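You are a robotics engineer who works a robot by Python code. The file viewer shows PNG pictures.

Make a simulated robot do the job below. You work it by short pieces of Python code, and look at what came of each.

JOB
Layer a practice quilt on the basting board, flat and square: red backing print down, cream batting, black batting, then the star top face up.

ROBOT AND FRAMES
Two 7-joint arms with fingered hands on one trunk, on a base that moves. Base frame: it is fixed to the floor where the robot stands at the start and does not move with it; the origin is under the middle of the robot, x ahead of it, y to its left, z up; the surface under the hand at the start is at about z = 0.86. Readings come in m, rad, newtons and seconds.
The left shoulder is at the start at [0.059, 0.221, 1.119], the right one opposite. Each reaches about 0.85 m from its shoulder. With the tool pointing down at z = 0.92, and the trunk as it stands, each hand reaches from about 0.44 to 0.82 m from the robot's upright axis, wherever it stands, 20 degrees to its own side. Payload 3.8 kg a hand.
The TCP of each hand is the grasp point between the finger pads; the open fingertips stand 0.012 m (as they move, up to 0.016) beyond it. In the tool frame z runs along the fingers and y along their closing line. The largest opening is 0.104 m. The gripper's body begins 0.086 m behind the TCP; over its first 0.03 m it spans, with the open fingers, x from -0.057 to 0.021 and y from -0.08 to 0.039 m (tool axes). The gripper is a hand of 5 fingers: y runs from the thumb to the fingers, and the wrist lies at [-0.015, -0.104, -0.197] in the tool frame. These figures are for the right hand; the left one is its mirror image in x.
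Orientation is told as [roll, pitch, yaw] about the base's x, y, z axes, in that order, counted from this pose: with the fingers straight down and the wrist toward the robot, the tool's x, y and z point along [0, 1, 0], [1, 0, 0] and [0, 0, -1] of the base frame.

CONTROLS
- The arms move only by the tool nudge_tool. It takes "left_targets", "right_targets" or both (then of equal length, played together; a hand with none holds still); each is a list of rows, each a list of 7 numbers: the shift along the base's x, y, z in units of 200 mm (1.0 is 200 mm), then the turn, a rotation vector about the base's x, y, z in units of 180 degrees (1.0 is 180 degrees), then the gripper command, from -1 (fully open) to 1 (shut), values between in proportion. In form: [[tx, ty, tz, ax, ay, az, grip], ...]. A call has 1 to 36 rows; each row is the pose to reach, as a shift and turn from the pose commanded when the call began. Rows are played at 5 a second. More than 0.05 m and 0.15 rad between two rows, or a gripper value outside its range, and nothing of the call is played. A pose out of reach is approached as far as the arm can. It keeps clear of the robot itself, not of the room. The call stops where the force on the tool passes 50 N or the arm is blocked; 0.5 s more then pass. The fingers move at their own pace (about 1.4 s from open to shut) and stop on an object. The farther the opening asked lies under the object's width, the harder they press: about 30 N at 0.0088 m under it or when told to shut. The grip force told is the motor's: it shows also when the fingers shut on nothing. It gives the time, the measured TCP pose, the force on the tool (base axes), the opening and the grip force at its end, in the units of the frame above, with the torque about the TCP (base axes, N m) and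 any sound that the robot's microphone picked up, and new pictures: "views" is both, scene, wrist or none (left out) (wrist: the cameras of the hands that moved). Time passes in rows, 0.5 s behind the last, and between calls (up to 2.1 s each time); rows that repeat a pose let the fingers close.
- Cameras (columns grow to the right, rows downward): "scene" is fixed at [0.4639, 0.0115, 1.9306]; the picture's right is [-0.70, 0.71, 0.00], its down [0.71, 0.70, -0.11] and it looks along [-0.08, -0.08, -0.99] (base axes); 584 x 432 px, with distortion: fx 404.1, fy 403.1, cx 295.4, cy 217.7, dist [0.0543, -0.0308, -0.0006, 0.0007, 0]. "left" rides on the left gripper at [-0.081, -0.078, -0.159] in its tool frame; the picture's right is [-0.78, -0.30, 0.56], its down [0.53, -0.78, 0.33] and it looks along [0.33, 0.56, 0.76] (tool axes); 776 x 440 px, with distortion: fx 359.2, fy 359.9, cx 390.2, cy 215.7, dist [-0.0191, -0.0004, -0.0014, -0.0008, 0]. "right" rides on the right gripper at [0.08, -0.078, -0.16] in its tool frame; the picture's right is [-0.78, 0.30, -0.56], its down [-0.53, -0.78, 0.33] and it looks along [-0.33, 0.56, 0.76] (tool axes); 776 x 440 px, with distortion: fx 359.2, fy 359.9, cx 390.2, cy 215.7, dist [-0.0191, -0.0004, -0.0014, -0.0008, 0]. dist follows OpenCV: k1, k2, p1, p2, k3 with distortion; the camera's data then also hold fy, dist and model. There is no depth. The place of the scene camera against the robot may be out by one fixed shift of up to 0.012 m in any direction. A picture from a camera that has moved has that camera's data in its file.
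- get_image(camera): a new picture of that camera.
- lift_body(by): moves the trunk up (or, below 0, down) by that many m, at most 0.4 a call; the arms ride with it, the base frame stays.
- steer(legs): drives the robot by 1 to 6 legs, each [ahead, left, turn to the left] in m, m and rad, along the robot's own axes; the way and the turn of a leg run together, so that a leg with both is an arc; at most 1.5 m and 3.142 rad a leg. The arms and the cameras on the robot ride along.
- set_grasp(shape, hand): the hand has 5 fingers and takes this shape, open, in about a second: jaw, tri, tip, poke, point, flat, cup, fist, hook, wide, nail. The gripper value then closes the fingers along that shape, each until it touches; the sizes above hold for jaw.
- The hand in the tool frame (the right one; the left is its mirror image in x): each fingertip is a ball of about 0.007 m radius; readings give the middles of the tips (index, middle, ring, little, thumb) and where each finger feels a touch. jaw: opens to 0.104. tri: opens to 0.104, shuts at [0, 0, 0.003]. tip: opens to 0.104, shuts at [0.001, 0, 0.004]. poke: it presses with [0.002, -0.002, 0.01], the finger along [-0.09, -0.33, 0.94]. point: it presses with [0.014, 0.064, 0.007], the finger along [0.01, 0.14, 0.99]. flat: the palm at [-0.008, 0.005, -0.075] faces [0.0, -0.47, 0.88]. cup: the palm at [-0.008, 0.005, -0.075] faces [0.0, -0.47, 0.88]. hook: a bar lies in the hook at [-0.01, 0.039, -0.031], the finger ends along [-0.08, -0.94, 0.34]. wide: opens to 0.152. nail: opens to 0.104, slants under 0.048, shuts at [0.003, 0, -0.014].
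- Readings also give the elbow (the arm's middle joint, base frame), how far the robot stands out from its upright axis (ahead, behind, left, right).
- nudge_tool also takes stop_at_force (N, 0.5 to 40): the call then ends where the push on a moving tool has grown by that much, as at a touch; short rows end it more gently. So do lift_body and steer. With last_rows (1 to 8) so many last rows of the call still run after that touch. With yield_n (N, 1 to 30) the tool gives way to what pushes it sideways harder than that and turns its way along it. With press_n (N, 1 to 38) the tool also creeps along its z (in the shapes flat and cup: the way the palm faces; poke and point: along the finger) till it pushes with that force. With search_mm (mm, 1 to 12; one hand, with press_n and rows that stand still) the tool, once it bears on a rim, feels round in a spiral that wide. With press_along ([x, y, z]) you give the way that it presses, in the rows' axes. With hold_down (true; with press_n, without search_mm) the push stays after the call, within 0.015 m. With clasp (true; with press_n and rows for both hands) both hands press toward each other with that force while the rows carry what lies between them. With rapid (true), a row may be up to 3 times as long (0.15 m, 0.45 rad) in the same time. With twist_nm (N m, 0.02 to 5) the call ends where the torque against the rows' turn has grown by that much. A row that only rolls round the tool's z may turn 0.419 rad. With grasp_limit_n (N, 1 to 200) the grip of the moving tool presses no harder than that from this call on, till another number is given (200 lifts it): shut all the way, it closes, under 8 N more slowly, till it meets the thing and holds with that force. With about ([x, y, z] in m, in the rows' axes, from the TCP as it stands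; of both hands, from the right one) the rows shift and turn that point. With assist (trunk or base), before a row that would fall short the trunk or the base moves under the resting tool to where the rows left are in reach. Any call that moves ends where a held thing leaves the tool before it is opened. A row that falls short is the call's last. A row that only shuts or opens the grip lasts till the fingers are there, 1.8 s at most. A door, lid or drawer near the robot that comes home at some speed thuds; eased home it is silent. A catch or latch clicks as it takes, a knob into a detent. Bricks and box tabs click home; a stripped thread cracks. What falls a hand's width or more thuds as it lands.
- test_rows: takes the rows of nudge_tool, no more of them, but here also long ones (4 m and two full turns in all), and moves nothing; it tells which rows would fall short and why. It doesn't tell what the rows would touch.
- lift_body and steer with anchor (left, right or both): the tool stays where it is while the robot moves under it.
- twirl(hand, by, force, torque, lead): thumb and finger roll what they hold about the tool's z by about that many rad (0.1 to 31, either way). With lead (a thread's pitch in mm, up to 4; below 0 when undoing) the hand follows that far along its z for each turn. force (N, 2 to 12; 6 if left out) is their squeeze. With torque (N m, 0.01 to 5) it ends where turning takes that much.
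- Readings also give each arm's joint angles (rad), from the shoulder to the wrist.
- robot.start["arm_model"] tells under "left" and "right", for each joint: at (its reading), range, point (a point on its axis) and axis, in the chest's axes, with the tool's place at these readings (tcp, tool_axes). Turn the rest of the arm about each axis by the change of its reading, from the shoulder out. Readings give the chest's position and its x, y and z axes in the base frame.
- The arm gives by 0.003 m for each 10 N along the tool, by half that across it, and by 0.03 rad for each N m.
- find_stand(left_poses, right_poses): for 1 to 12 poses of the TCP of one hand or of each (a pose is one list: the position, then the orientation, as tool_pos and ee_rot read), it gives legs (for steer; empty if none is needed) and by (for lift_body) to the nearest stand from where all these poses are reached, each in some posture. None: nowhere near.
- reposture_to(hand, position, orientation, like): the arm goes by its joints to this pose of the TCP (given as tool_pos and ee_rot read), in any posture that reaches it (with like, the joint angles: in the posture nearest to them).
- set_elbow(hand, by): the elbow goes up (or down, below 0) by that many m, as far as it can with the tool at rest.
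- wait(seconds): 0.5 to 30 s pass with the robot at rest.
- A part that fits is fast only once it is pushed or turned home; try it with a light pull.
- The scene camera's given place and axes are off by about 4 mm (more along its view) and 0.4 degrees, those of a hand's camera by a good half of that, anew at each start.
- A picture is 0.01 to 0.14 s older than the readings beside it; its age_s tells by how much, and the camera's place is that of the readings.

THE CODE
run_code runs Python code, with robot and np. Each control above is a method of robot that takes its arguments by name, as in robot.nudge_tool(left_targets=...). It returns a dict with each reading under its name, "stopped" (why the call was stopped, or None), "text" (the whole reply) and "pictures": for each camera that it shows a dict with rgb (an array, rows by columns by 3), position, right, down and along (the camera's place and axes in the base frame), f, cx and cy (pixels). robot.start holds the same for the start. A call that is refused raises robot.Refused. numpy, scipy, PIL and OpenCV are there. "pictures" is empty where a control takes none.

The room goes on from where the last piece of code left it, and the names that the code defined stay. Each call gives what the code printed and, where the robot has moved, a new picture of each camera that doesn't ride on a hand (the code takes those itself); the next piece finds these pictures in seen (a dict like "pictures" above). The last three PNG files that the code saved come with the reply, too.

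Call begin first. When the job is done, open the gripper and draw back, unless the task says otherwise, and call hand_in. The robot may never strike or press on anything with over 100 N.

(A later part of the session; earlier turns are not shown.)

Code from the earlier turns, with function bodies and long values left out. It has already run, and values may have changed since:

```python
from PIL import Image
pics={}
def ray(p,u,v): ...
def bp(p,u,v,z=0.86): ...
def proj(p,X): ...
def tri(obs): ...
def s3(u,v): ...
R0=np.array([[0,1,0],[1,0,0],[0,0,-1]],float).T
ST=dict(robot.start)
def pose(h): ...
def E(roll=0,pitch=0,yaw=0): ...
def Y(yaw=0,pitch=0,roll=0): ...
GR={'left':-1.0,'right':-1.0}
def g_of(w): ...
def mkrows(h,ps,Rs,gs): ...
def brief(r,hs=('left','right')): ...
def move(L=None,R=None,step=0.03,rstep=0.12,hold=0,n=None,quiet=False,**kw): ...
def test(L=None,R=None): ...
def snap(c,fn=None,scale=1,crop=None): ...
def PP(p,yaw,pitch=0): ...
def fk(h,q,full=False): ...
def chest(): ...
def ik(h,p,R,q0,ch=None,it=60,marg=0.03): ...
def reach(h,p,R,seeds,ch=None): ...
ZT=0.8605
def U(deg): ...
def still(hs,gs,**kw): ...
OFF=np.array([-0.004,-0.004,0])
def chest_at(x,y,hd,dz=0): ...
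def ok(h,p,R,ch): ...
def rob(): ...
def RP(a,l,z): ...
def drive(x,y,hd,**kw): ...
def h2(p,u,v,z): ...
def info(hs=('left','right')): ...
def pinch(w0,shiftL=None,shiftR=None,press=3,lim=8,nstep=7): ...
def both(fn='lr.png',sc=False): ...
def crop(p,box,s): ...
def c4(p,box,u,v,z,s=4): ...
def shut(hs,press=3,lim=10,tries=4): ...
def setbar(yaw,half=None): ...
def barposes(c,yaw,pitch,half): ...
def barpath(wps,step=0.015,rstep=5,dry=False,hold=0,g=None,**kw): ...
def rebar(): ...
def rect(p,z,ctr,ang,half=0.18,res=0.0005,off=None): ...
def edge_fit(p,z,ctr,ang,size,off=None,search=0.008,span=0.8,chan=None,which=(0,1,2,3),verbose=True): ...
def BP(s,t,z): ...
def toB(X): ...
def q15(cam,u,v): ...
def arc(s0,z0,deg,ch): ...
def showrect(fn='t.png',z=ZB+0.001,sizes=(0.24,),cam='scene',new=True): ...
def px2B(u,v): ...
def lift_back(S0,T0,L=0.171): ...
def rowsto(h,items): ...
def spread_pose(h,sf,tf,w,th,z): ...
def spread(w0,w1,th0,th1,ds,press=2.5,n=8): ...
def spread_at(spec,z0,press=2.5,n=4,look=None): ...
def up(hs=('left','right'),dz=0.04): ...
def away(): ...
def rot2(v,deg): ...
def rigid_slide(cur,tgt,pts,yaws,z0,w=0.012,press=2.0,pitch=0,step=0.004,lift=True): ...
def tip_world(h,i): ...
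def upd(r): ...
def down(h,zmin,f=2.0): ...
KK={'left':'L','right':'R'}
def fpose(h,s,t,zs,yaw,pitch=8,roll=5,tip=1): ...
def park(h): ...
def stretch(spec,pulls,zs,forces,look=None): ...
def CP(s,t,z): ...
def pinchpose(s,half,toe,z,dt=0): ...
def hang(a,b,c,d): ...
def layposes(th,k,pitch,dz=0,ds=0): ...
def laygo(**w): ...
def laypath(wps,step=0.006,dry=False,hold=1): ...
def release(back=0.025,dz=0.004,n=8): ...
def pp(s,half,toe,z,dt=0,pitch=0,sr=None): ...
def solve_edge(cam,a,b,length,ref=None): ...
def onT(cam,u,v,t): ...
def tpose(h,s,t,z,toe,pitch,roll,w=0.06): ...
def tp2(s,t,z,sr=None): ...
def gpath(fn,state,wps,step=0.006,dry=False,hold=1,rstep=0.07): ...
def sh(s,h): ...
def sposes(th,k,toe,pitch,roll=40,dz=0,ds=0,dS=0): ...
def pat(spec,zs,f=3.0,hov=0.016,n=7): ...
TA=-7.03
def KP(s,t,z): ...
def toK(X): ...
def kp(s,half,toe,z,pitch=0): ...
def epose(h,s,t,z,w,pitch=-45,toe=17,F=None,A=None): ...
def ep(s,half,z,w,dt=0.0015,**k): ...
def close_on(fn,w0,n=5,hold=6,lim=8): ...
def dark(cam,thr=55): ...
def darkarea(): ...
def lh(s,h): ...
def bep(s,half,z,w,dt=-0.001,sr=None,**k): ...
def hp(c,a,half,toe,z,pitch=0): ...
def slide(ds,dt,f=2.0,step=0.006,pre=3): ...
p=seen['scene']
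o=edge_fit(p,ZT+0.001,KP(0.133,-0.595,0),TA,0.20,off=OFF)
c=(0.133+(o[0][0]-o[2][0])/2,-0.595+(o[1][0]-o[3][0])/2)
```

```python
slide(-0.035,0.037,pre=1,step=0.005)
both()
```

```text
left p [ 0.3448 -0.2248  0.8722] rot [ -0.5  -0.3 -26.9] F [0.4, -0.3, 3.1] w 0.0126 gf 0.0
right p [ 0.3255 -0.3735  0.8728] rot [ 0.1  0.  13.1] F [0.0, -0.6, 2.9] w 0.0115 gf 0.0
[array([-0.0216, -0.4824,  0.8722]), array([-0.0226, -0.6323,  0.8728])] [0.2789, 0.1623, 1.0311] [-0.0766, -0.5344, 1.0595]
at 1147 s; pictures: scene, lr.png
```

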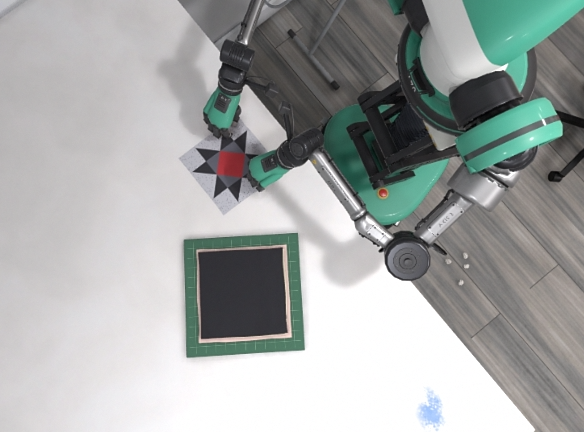

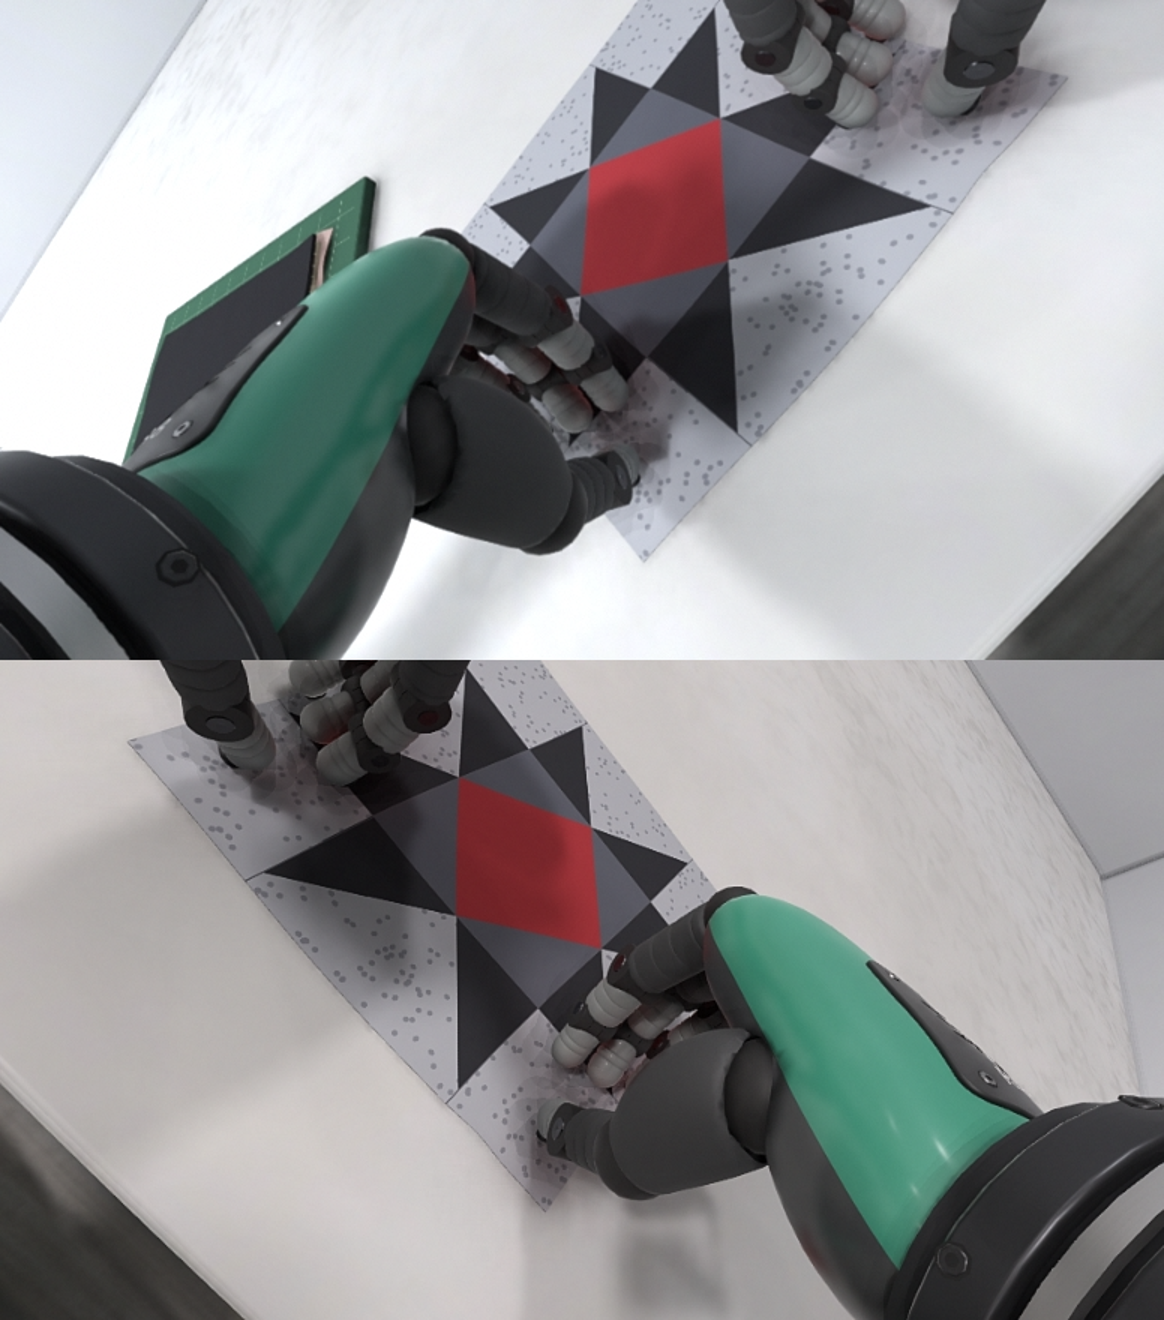

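```python
slide(-0.035,0.040,pre=1,step=0.005)
up(dz=0.03);up(dz=0.07)
drive(-0.235,0.03,-18)
p=snap('scene')
Image.fromarray(rect(p,ZT+0.001,KP(0.0,-0.52,0),TA,half=0.3,res=0.0008,off=OFF)).save('t.png')
o=edge_fit(p,ZT+0.001,KP(0.0,-0.518,0),TA,0.20,off=OFF)
print(ST['left_elbow'],ST['right_elbow'])
```

```text
left p [ 0.3154 -0.1808  0.8719] rot [ -0.5  -0.3 -26.9] F [-0.1, -0.3, 3.2] w 0.0118 gf 0.0
right p [ 0.2959 -0.3291  0.872 ] rot [ 0.1  0.  13.1] F [-0.1, -0.7, 1.1] w 0.0135 gf 0.0
[array([-0.0562, -0.4423,  0.8719]), array([-0.0574, -0.5919,  0.872 ])] [0.2672, 0.2081, 1.026] [-0.0843, -0.5377, 1.0535]
robot (array([-0.2391,  0.0336,  0.    ]), np.float64(-17.53250853100319)) None
far dist 0.1010 tilt 0.44 sd 0.0003 n 37
left dist 0.0997 tilt -0.13 sd 0.0007 n 38
near dist 0.0979 tilt 0.23 sd 0.0009 n 40
right dist 0.0997 tilt -0.57 sd 0.0004 n 38
 centre s 0.0015 t 0.0000  size 0.1988 x 0.1994  angle -0.01
[0.1598, 0.2955, 1.0644] [-0.1406, -0.4588, 1.0811]
at 1154 s; pictures: scene, t.png
```

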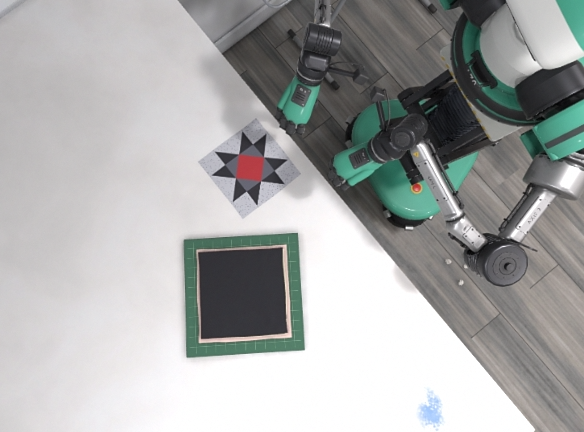

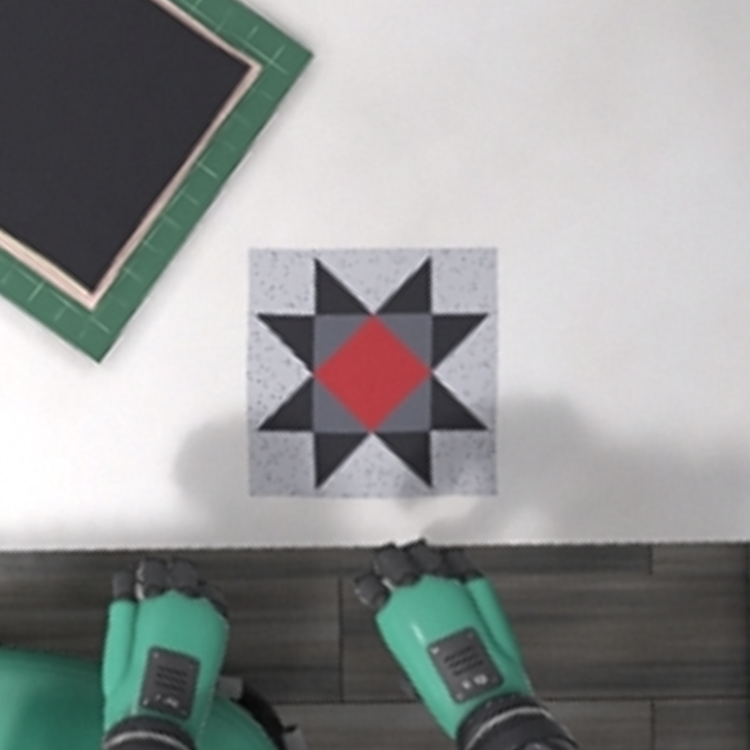

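```python
c=(0.0015,-0.518)
for cc in (c,(-0.062,-0.46)):
    P=hp(cc,-0.047,0.077,20,0.874)
    print(robot.test_rows(**{h+'_targets':mkrows(h,[P[KK[h]][0]],[P[KK[h]][1]],[0]) for h in('left','right')})['text'].split('\nleft fingertips')[0])
move(**hp(c,-0.047,0.077,20,0.93),step=0.03,quiet=True)
move(**hp(c,-0.047,0.077,20,0.880),step=0.01,quiet=True,hold=1)
down('left',0.868);down('right',0.868)
slide(-0.035,0.058,step=0.005)
both()
```

```text
every row is in reach
every row is in reach
down left z 0.8714 touch [-0.4, -0.7, 1.5]
down right z 0.8730 touch [-0.5, 0.4, 1.0]
left p [ 0.2993 -0.1169  0.8732] rot [  0.1   0.  -27.2] F [0.3, -0.5, 0.6] w 0.0132 gf 0.1
right p [ 0.2781 -0.2736  0.8731] rot [-0.1 -0.2 12.7] F [0.3, 0.2, 2.4] w 0.0111 gf 0.1
[array([-0.08  , -0.3809,  0.8732]), array([-0.0819, -0.539 ,  0.8731])] [0.1526, 0.2658, 1.0308] [-0.1205, -0.4356, 1.0429]
at 1166 s; pictures: scene, lr.png
```

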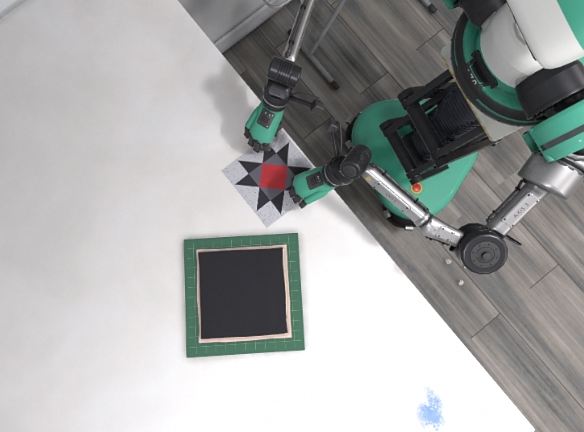

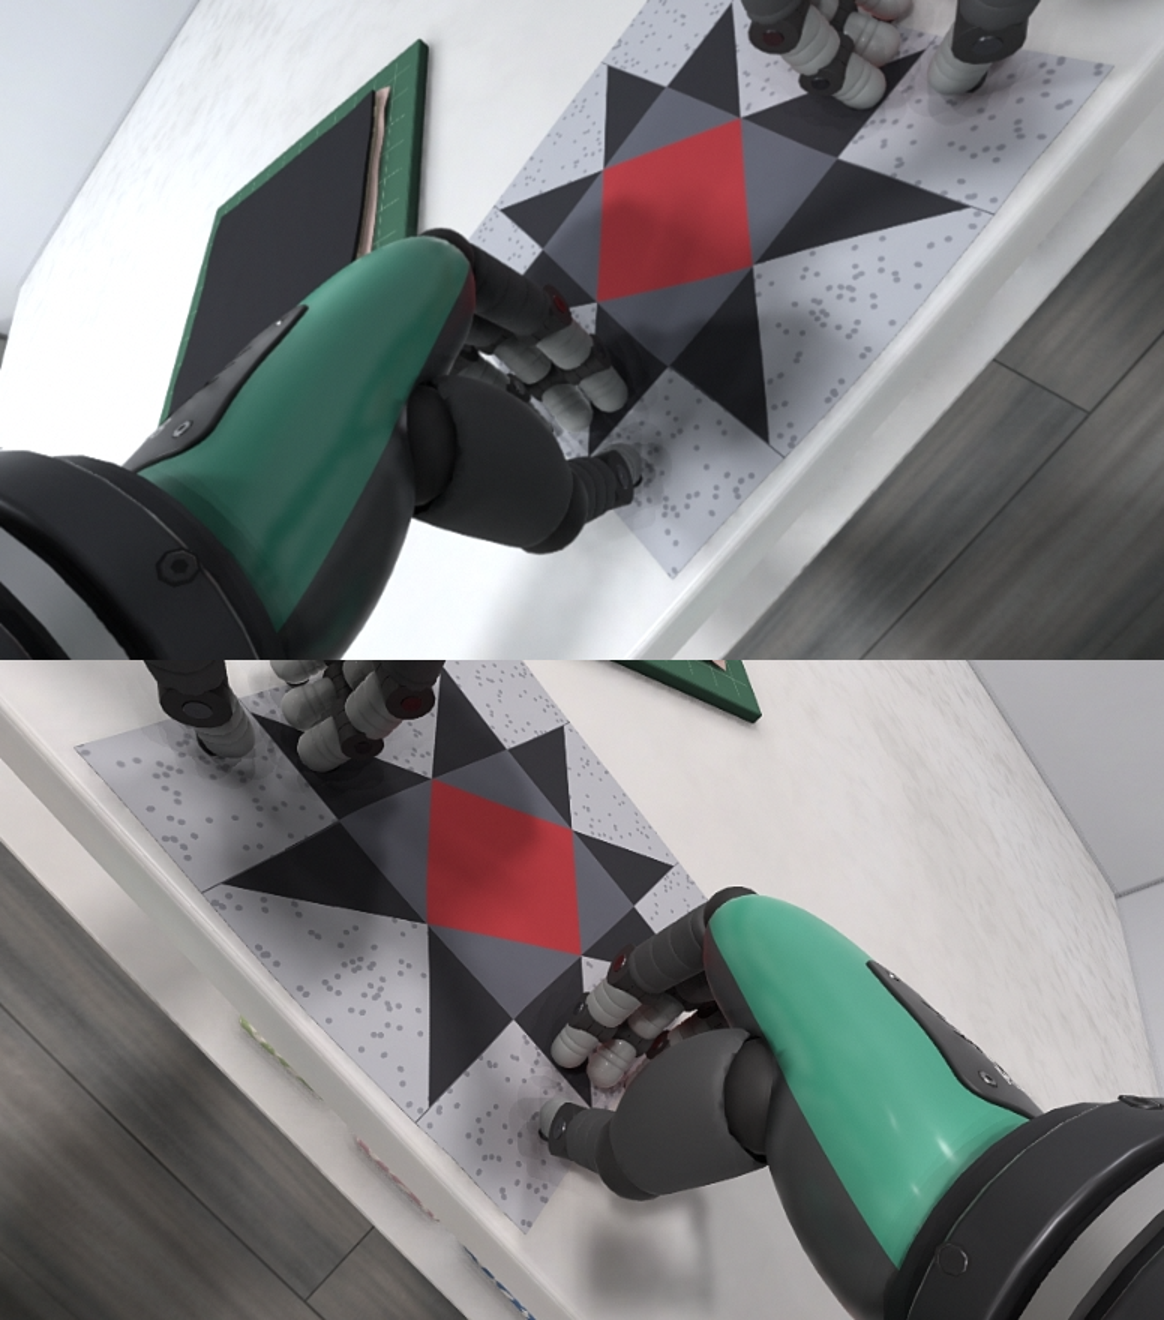

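```python
slide(-0.024,0.0,step=0.004,pre=1)
both()
```

```text
left p [ 0.2739 -0.1139  0.873 ] rot [  0.1   0.  -27.2] F [0.7, -1.2, 1.4] w 0.0133 gf 0.0
right p [ 0.2561 -0.27    0.8725] rot [ 0.  -0.2 12.7] F [0.5, -0.4, 1.4] w 0.013 gf 0.0
[array([-0.1056, -0.381 ,  0.873 ]), array([-0.1041, -0.5381,  0.8725])] [0.1499, 0.2697, 1.0281] [-0.137, -0.4504, 1.0473]
at 1168 s; pictures: scene, lr.png
```

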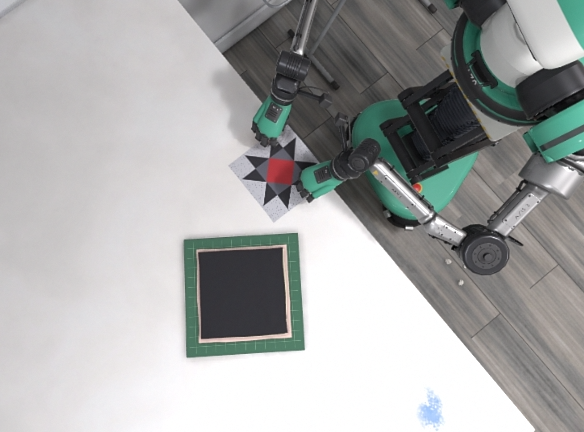

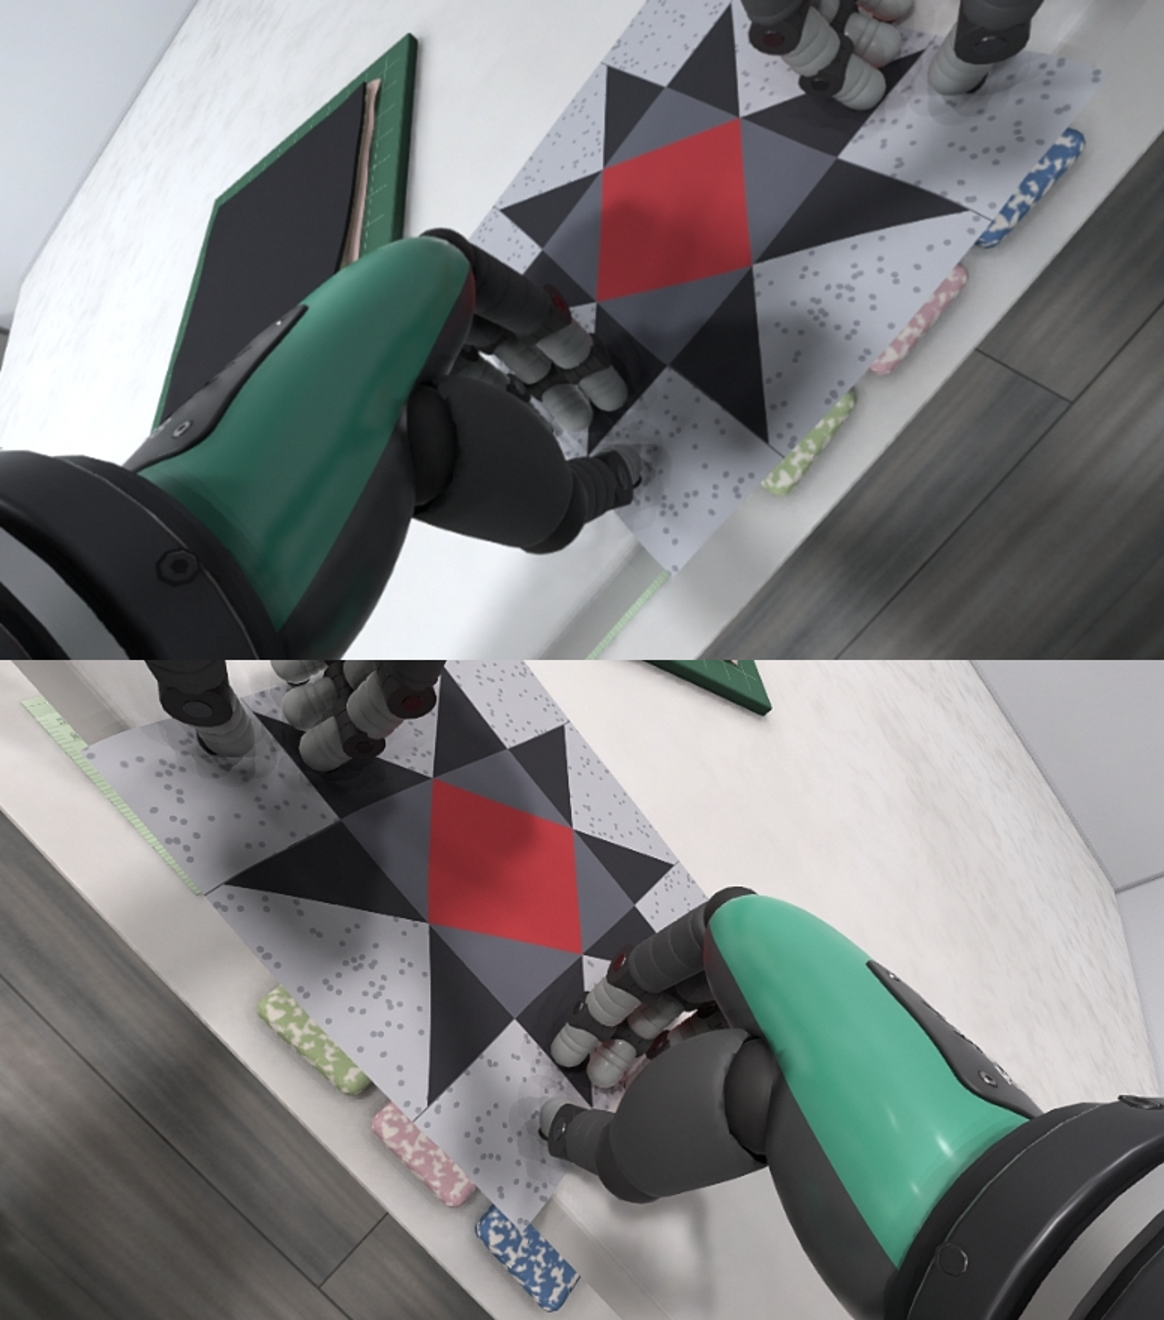

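```python
NL=tri([q15('left',670,574),q15('right',84,750)]);NR=tri([q15('left',1104,72),q15('right',523,1232)])
print(toK(NL),toK(NR))
for cam,pts in(('left',[(548,655),(612,575),(1090,32),(1110,10)]),('right',[(5,668),(60,720),(570,1215),(660,1300)])):
    print(cam,[np.round(toK(bp(*q15(cam,*q),ZT)),4).tolist() for q in pts])
a=rect(pics['left'],ZT,KP(-0.12,-0.46,0),TA,half=0.2,res=0.0004)[350:700]
b=rect(pics['right'],ZT,KP(-0.12,-0.46,0),TA,half=0.2,res=0.0004)[350:700]
Image.fromarray(np.concatenate([a,b],0)).save('t.png')
```

```text
[-0.1511 -0.3628  0.8559] [-0.1502 -0.5601  0.8589]
left [[-0.1432, -0.311, 0.8605], [-0.1411, -0.3479, 0.8605], [-0.1413, -0.5697, 0.8605], [-0.1416, -0.5776, 0.8605]]
right [[-0.1516, -0.3369, 0.8605], [-0.1497, -0.3555, 0.8605], [-0.1338, -0.5701, 0.8605], [-0.1301, -0.6187, 0.8605]]
at 1168 s; pictures: t.png
```

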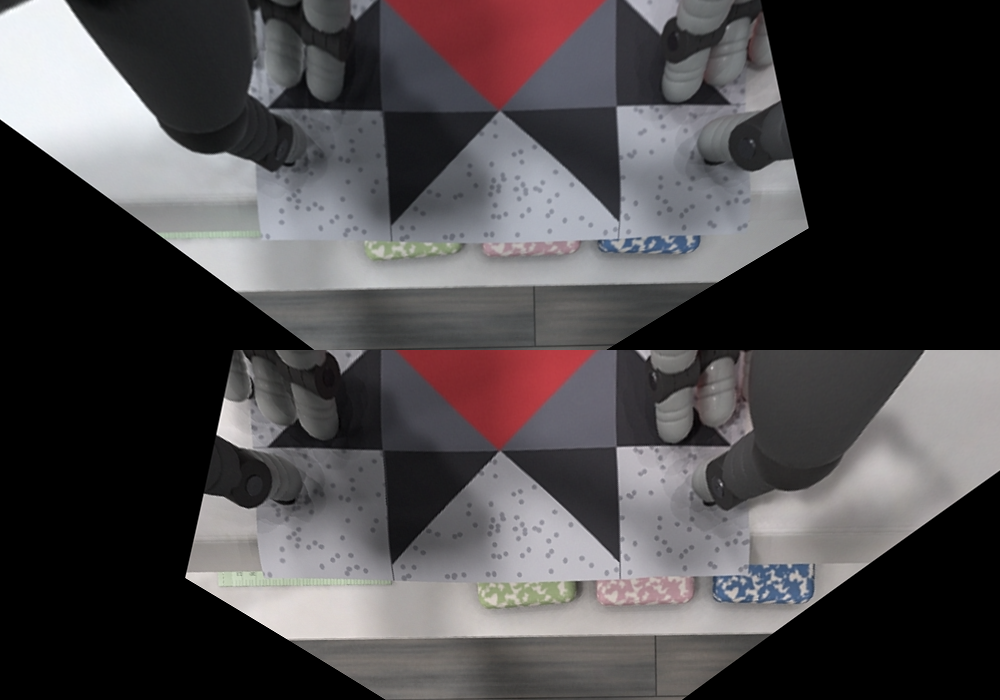

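```python
slide(-0.007,0.0,step=0.003,pre=1)
up(dz=0.025)
both()
NLp=None
a=rect(pics['left'],ZT,KP(-0.12,-0.46,0),TA,half=0.2,res=0.0004)[350:700]
b=rect(pics['right'],ZT,KP(-0.12,-0.46,0),TA,half=0.2,res=0.0004)[350:700]
Image.fromarray(np.concatenate([a,b],0)).save('t.png')
```

```text
left p [ 0.2682 -0.1126  0.8726] rot [ -0.2  -0.2 -27. ] F [1.3, 0.3, 4.4] w 0.0115 gf 0.2
right p [ 0.2475 -0.2699  0.872 ] rot [-0.1 -0.2 12.7] F [0.7, -0.5, 1.9] w 0.0133 gf 0.0
[array([-0.1114, -0.3804,  0.8726]), array([-0.1127, -0.539 ,  0.872 ])] [0.1509, 0.2735, 1.0272] [-0.146, -0.4519, 1.047]
at 1171 s; pictures: scene, lr.png, t.png
```

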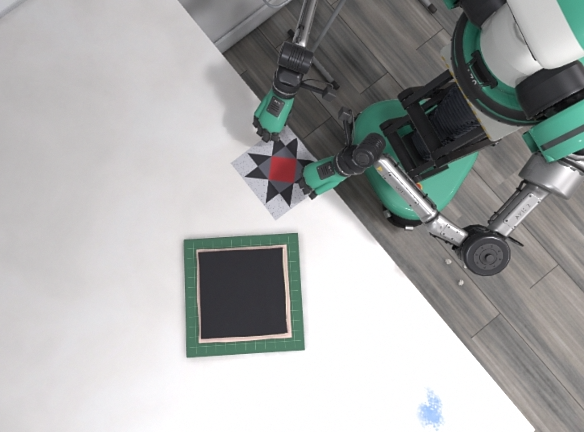

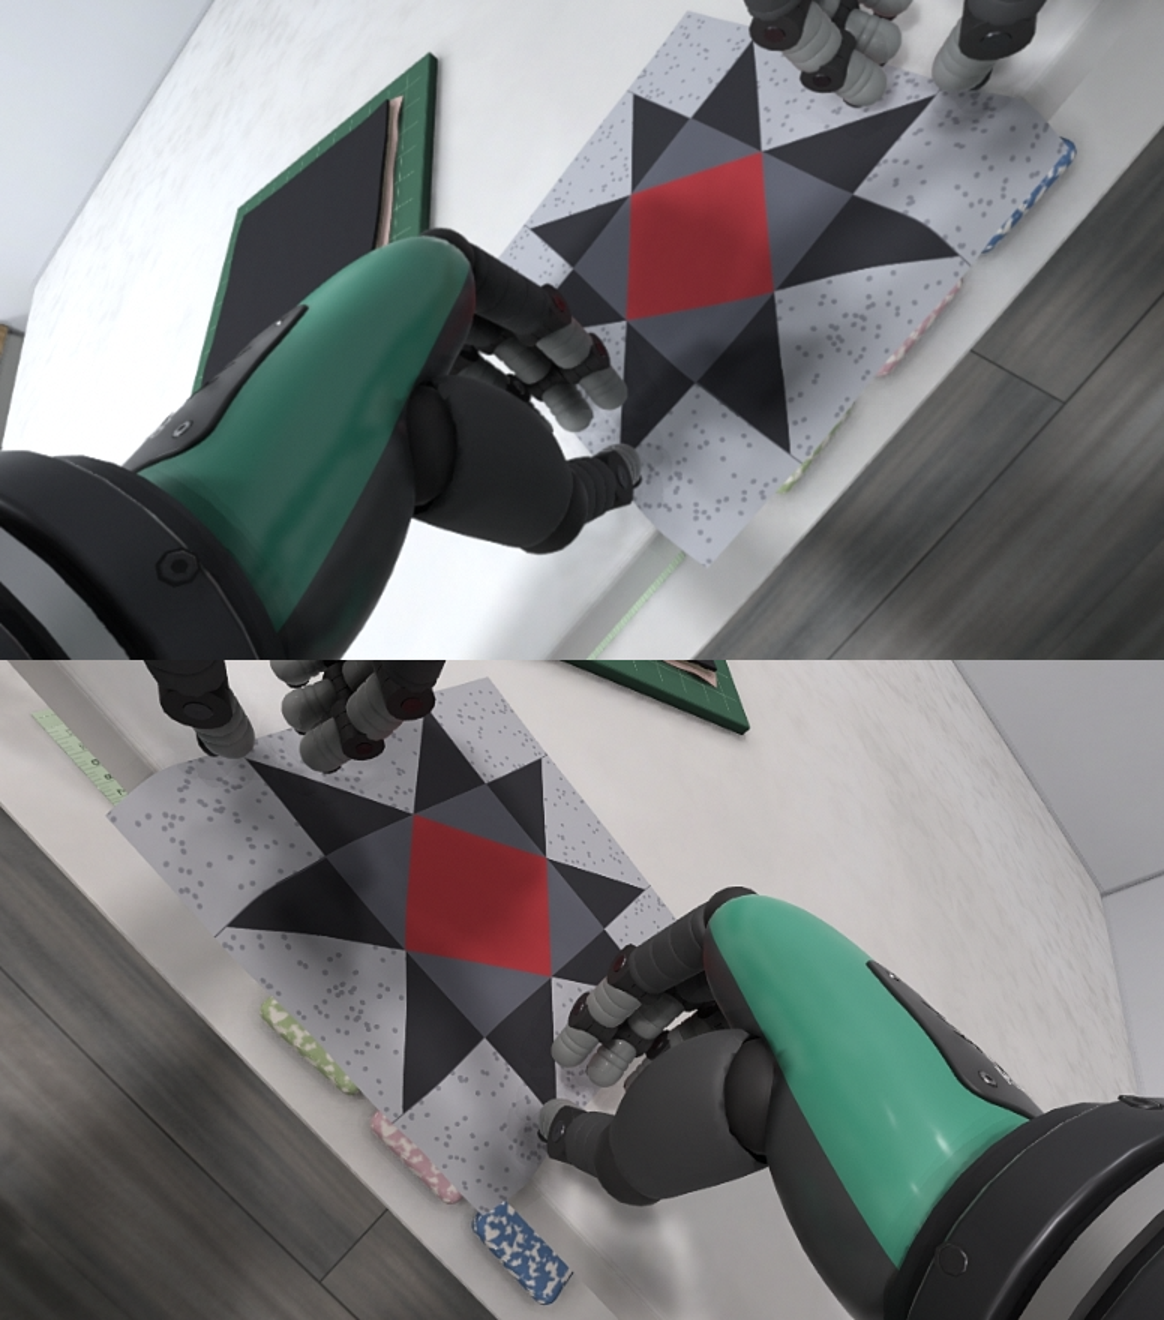

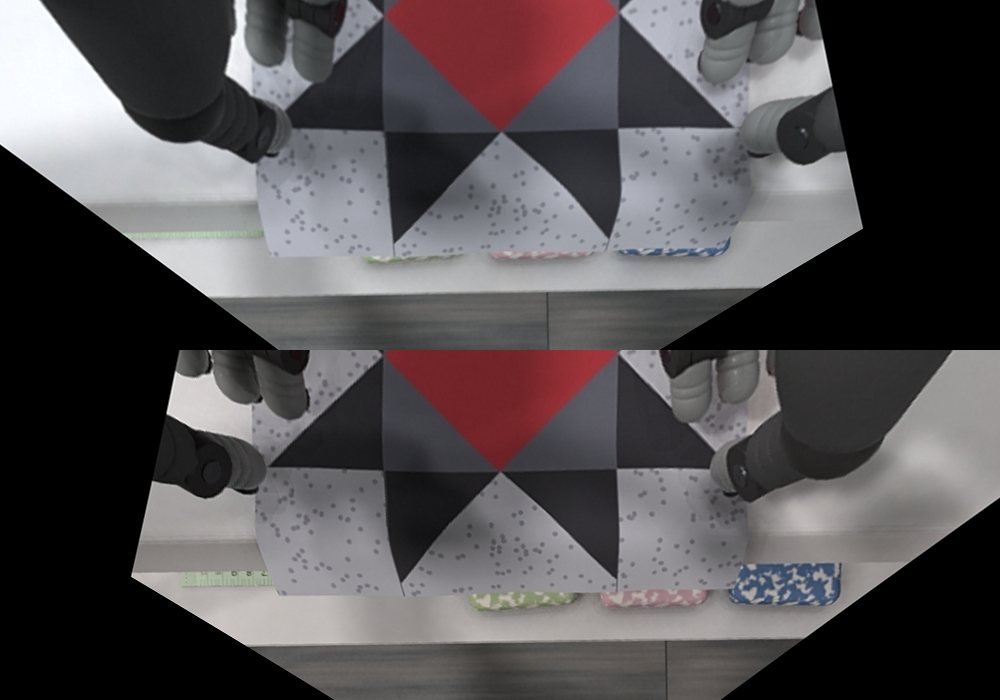

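```python
NL=tri([q15('left',706,569),q15('right',106,815)]);NR=tri([q15('left',1062,140),q15('right',492,1212)])
print(toK(NL),toK(NR))
S1=tri([q15('left',800,463),q15('right',214,937)]);S2=tri([q15('left',971,265),q15('right',393,1123)]);print(toK(S1),toK(S2))
up(dz=0.04)
r=upd(robot.lift_body(by=0.08)); print(r['stopped'],ST['left_elbow'],ST['right_elbow'],pose('left')[0],pose('right')[0])
DT=-0.4605
def tst(Ps):
    print(robot.test_rows(**{h+'_targets':mkrows(h,[P[KK[h]][0] for P in Ps],[P[KK[h]][1] for P in Ps],[0]*len(Ps)) for h in('left','right')})['text'])
EK=dict(dt=DT,toe=20)
tst([ep(-0.19,0.087,0.93,0.055,**EK),ep(-0.19,0.087,0.825,0.055,**EK),ep(-0.15,0.087,0.825,0.055,**EK),ep(-0.15,0.087,0.86,0.055,**EK)])
for w in (0.055,0):
    P=ep(-0.15,0.087,0.86,w,**EK)
    print(w,[np.round(toK(P[k][0]),4) for k in 'LR'],[np.round(toK(P[k][0]+P[k][1].as_matrix()@R0@np.array([sg*0.08,-0.078,-0.16])),4) for k,sg in(('L',-1),('R',1))])
    for tip in ([0.006,w/2+0.007,0.004],[-0.011,w/2+0.007,0.004],[-0.028,w/2+0.008,0],[-0.043,w/2+0.008,-0.015]):
        print('  R tip',np.round(toK(P['R'][0]+P['R'][1].as_matrix()@R0@np.array(tip)),4))
```

```text
[-0.1566 -0.3633  0.8463] [-0.1502 -0.5597  0.8476]
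[-0.1562 -0.4166  0.8452] [-0.1546 -0.508   0.8467]
None [0.1084, 0.2341, 1.0699] [-0.1394, -0.4139, 1.1033] [ 0.2682 -0.1149  1.0152] [ 0.2481 -0.2695  1.0154]
every row is in reach
left fingertips at the last pose, as now bent (base frame): [[0.258, -0.125, 0.891], [0.264, -0.11, 0.895], [0.268, -0.095, 0.903], [0.265, -0.081, 0.917], [0.243, -0.108, 0.875]]
right fingertips at the last pose, as now bent (base frame): [[0.245, -0.255, 0.892], [0.247, -0.271, 0.896], [0.247, -0.287, 0.903], [0.241, -0.3, 0.916], [0.226, -0.268, 0.876]]
0.055 [array([-0.1297, -0.3856,  0.8857]), array([-0.1273, -0.5354,  0.8857])] [array([-0.314 , -0.4341,  0.9277]), array([-0.3116, -0.4869,  0.9277])]
  R tip [-0.103  -0.5179  0.9044]
  R tip [-0.0989 -0.5339  0.9085]
  R tip [-0.097  -0.5495  0.9161]
  R tip [-0.104  -0.5636  0.9303]
0 [array([-0.148 , -0.3762,  0.8674]), array([-0.1456, -0.5448,  0.8674])] [array([-0.3323, -0.4247,  0.9094]), array([-0.3299, -0.4963,  0.9094])]
  R tip [-0.1396 -0.5367  0.8678]
  R tip [-0.1355 -0.5527  0.8719]
  R tip [-0.1335 -0.5683  0.8795]
  R tip [-0.1405 -0.5824  0.8938]
at 1174 s; pictures: scene
```

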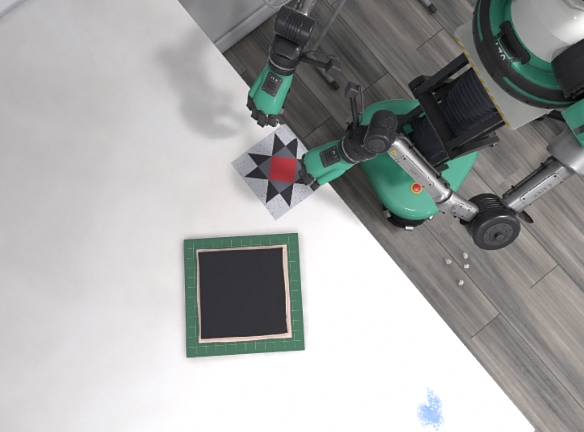

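```python
W=0.064
move(**ep(-0.195,0.092,0.95,W,**EK),step=0.015,rstep=0.07,hold=2)
move(**ep(-0.195,0.088,0.829,W,**EK),step=0.012,hold=1)
info();both()
print([np.round(toK(tip_world(h,i)),4).tolist() for h in('left','right') for i in (0,1,4)])
```

```text
left p [ 0.2086 -0.1065  0.9791] rot [ 18.7 -41.7 -34.3] F [0.1, 0.3, 0.2] w 0.0625 gf 0.1
right p [ 0.191  -0.2633  0.9791] rot [-19.3 -41.8  20.5] F [0.4, 0.4, 0.1] w 0.0634 gf 0.0
!! wrist near flip right [-0.099, 0.635, -0.394, 1.948, -0.389, -0.168, 0.656]
left p [ 0.2062 -0.1117  0.8583] rot [ 18.9 -41.8 -33.9] F [0.1, 0.2, 0.6] w 0.0625 gf 0.0
right p [ 0.1915 -0.2574  0.8583] rot [-18.7 -41.6  20.2] F [-0.2, 0.1, 0.2] w 0.0634 gf 0.0
left w 0.0625 gf 0.0 idx [-0.0061, 0.0391, 0.0038] mid [0.0107, 0.04, 0.0036] th [0.0003, -0.0395, 0.0032] elb [0.0368, 0.2873, 0.9932]
right w 0.0634 gf 0.0 idx [0.0053, 0.0389, 0.0047] mid [-0.0107, 0.0392, 0.0039] th [-0.0005, -0.0403, 0.0039] elb [-0.3383, -0.3385, 0.9792]
[[-0.1457, -0.406, 0.8802], [-0.1413, -0.3905, 0.885], [-0.197, -0.3735, 0.8298], [-0.1419, -0.5152, 0.8795], [-0.1383, -0.5301, 0.8841], [-0.1937, -0.5477, 0.8289]]
at 1179 s; pictures: scene, lr.png
```

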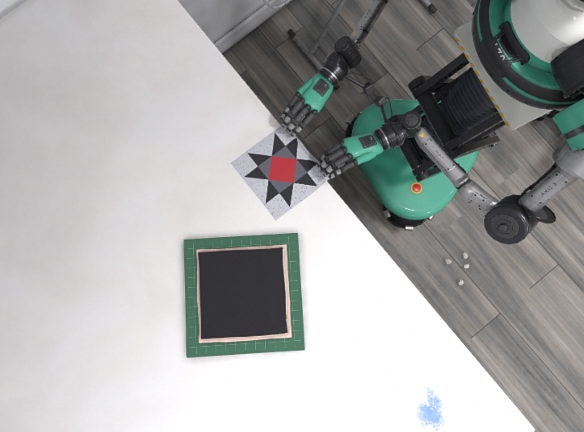

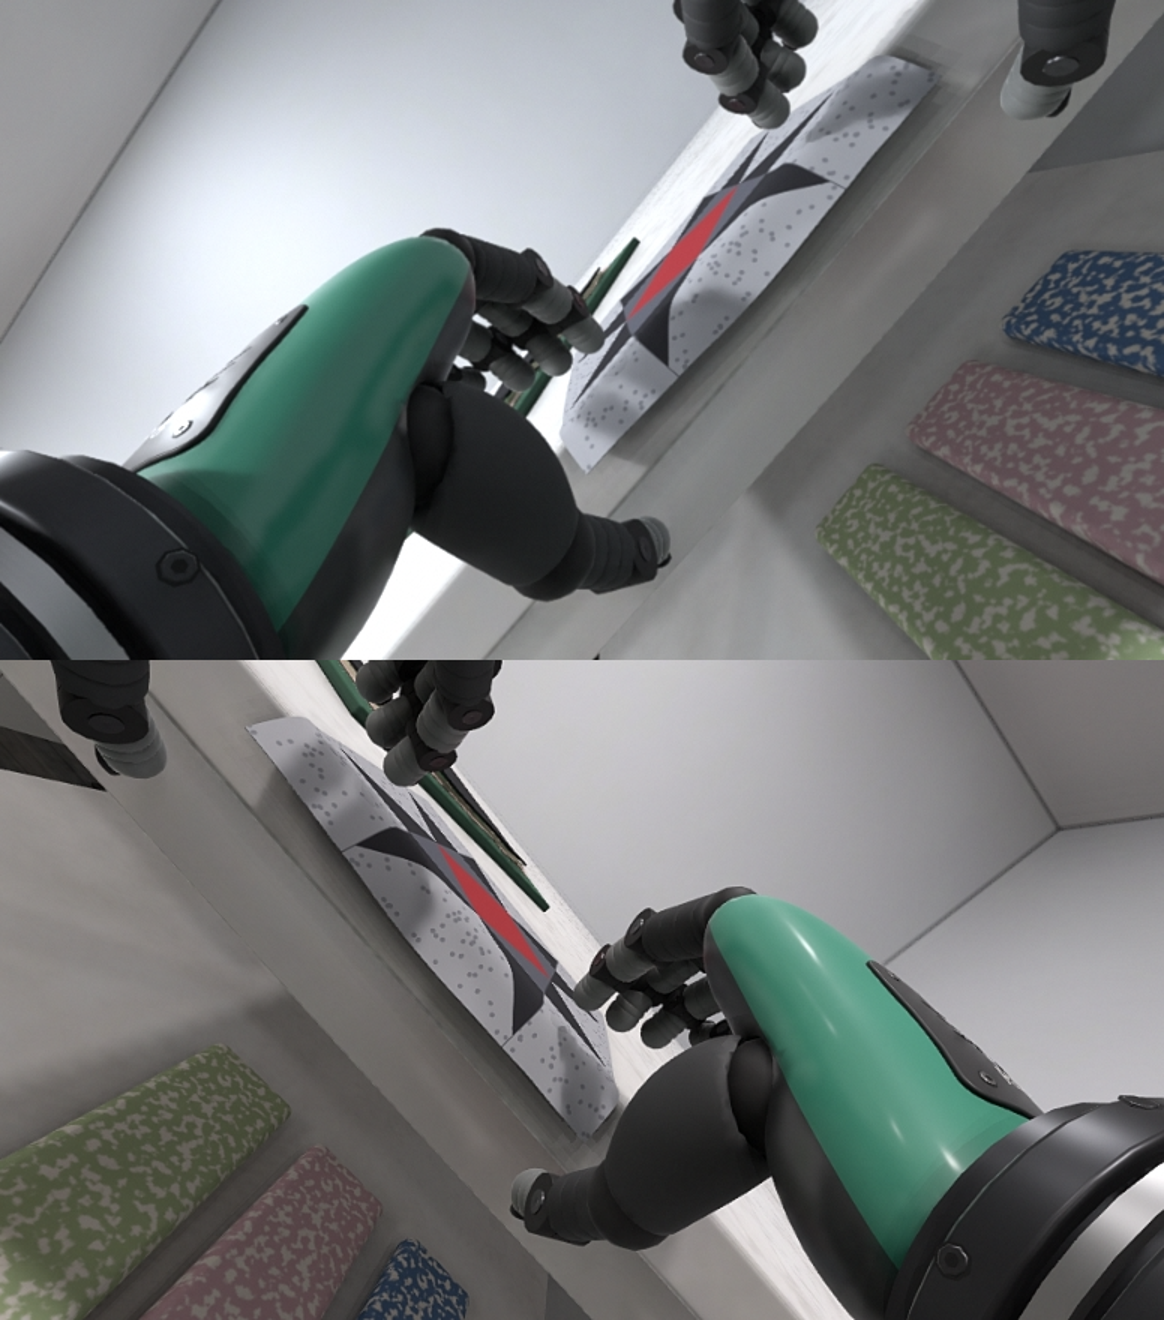

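```python
NL=tri([q15('left',586,472),q15('right',245,726)]);NR=tri([q15('left',941,75),q15('right',590,1136)])
print(toK(NL),toK(NR))
print(toK(tri([q15('left',680,376),q15('right',340,851)])),toK(tri([q15('left',843,188),q15('right',506,1051)])))
r=upd(robot.set_elbow(hand='right',by=0.06)); print(ST['right_elbow'],[ST[k] for k in ST if 'joint' in k])
move(**ep(-0.160,0.088,0.829,W,**EK),step=0.006,hold=1)
for h in('left','right'):
    d=U(TA)*0.02
    r=upd(robot.nudge_tool(**{h+'_targets':[list(d*(i+1)/20/0.2)+[0,0,0,GR[h]] for i in range(20)]},stop_at_force=1.5))
    print(h,r['stopped'],ST[h+'_wrist_force'],np.round(toK(tip_world(h,4)),4))
both()
```

```text
[-0.1481 -0.3612  0.8451] [-0.164  -0.5538  0.8464]
[-0.1543 -0.4171  0.8435] [-0.1444 -0.5121  0.8394]
[-0.3017, -0.4156, 1.0392] [[0.649, 0.463, -1.492, 1.843, -0.808, -1.372, 1.41], [0.216, 0.949, -0.846, 1.946, -1.025, -0.419, 1.597], [5.061, -1.571], [0.698, -4.887]]
left p [ 0.243  -0.1138  0.8572] rot [ 19.  -41.8 -34.3] F [-0.3, -0.6, -0.2] w 0.0625 gf 0.1
right p [ 0.2278 -0.2639  0.8578] rot [-18.7 -41.6  20.2] F [-1.4, -0.2, 0.5] w 0.0634 gf 0.1
left stopped in row 20 (left hand): the force on the tool changed by as much as was asked; the commanded pose now lies on the row's line, as far along as the tool got [-0.3, 0.9, -0.5] [-0.1442 -0.3699  0.8276]
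!! wrist near flip right [0.368, 0.831, -0.878, 1.777, -0.918, -0.339, 1.506]
right stopped in row 20 (right hand): the force on the tool changed by as much as was asked; the commanded pose now lies on the row's line, as far along as the tool got [-0.9, 0.1, 0.7] [-0.1404 -0.5483  0.8275]
at 1192 s; pictures: scene, lr.png
```

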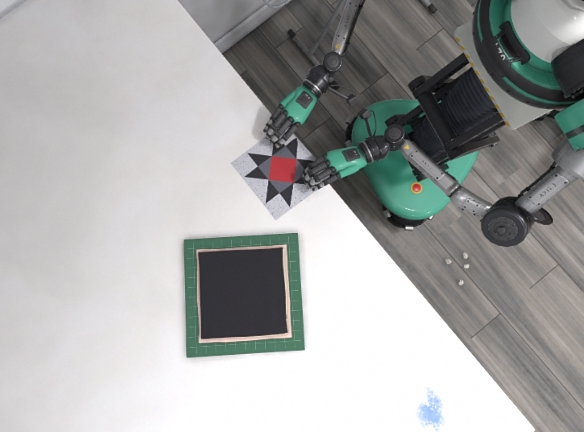

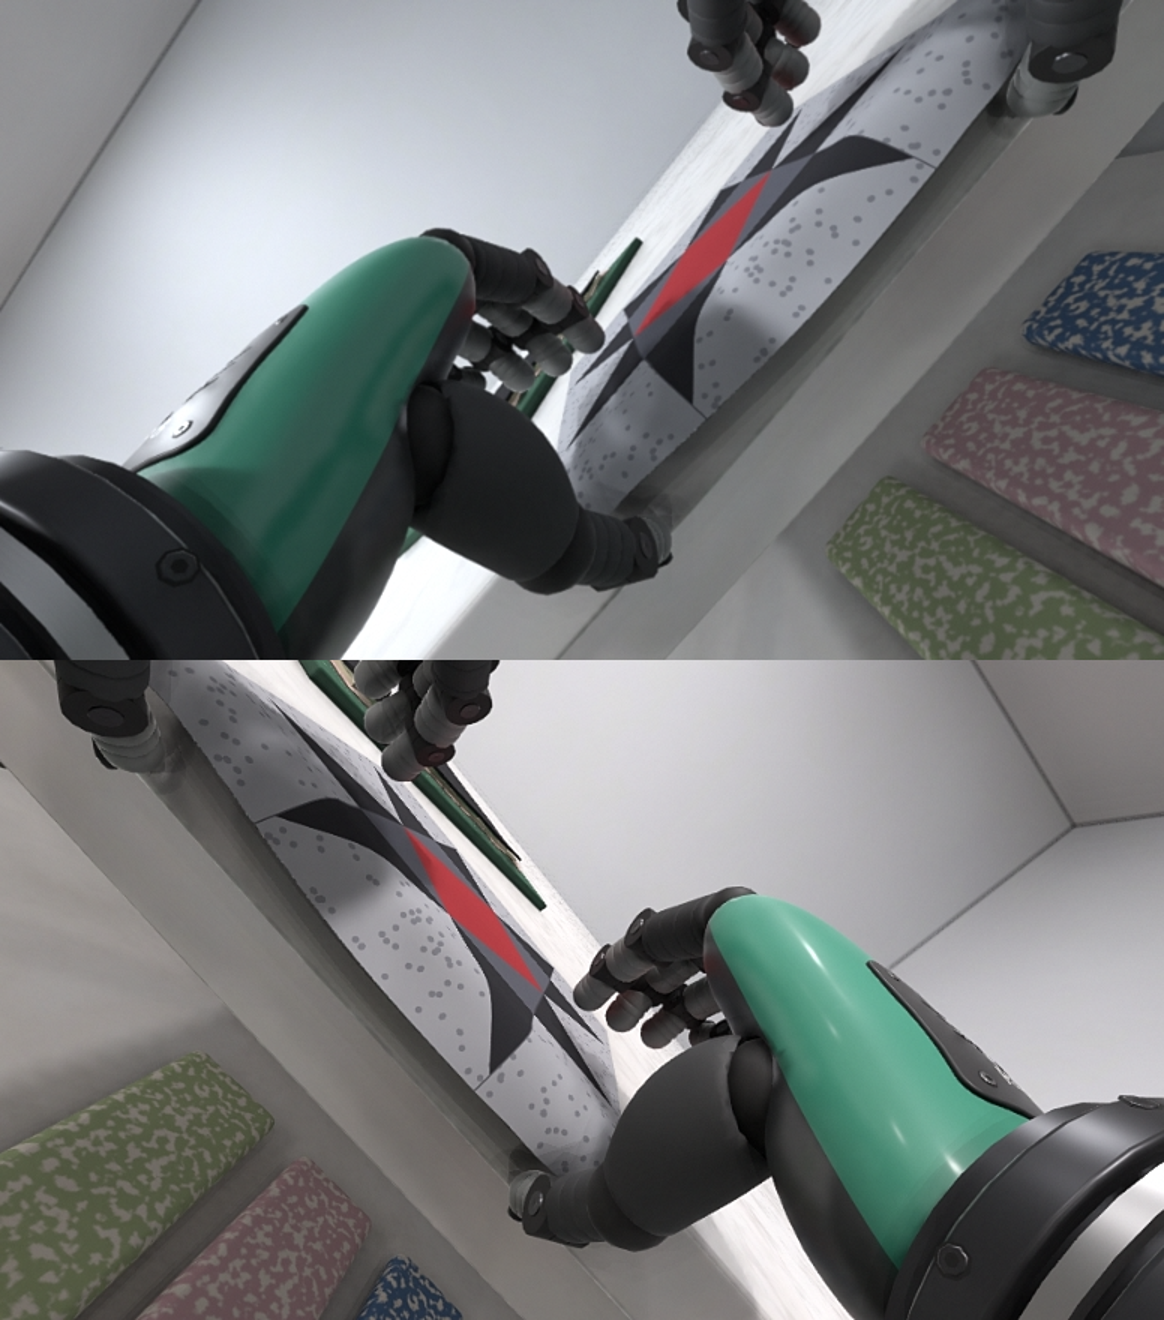

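```python
def ep2(s,half,z,w,dt=DT,toe=20,**k):
    g=(g_of(w) if w>0 else 1.0,)
    return dict(L=epose('left',s-0.0017,dt+half,z,w,toe=toe,**k)+g,R=epose('right',s+0.0017,dt-half,z,w,toe=toe,**k)+g)
move(**ep2(-0.1447,0.088,0.829,W),step=0.002,hold=1,quiet=True)
move(**ep2(-0.1447,0.088,0.849,W),step=0.002,hold=1)
both()
print([np.round(toK(tip_world(h,i)),4).tolist() for h in('left','right') for i in (0,1,4)])
```

```text
!! wrist near flip right [0.358, 0.836, -0.873, 1.787, -0.925, -0.34, 1.51]
left p [ 0.2583 -0.1167  0.8782] rot [ 19.  -41.8 -34.3] F [0.1, -0.7, 0.5] w 0.0624 gf 0.1
right p [ 0.2436 -0.2659  0.8772] rot [-18.7 -41.7  20.1] F [-0.3, 0.1, -0.1] w 0.0627 gf 0.0
[[-0.0935, -0.4047, 0.9001], [-0.0891, -0.3893, 0.9049], [-0.1448, -0.3718, 0.8496], [-0.0891, -0.5173, 0.8985], [-0.0856, -0.5323, 0.9031], [-0.1402, -0.5501, 0.8493]]
at 1196 s; pictures: scene, lr.png
```

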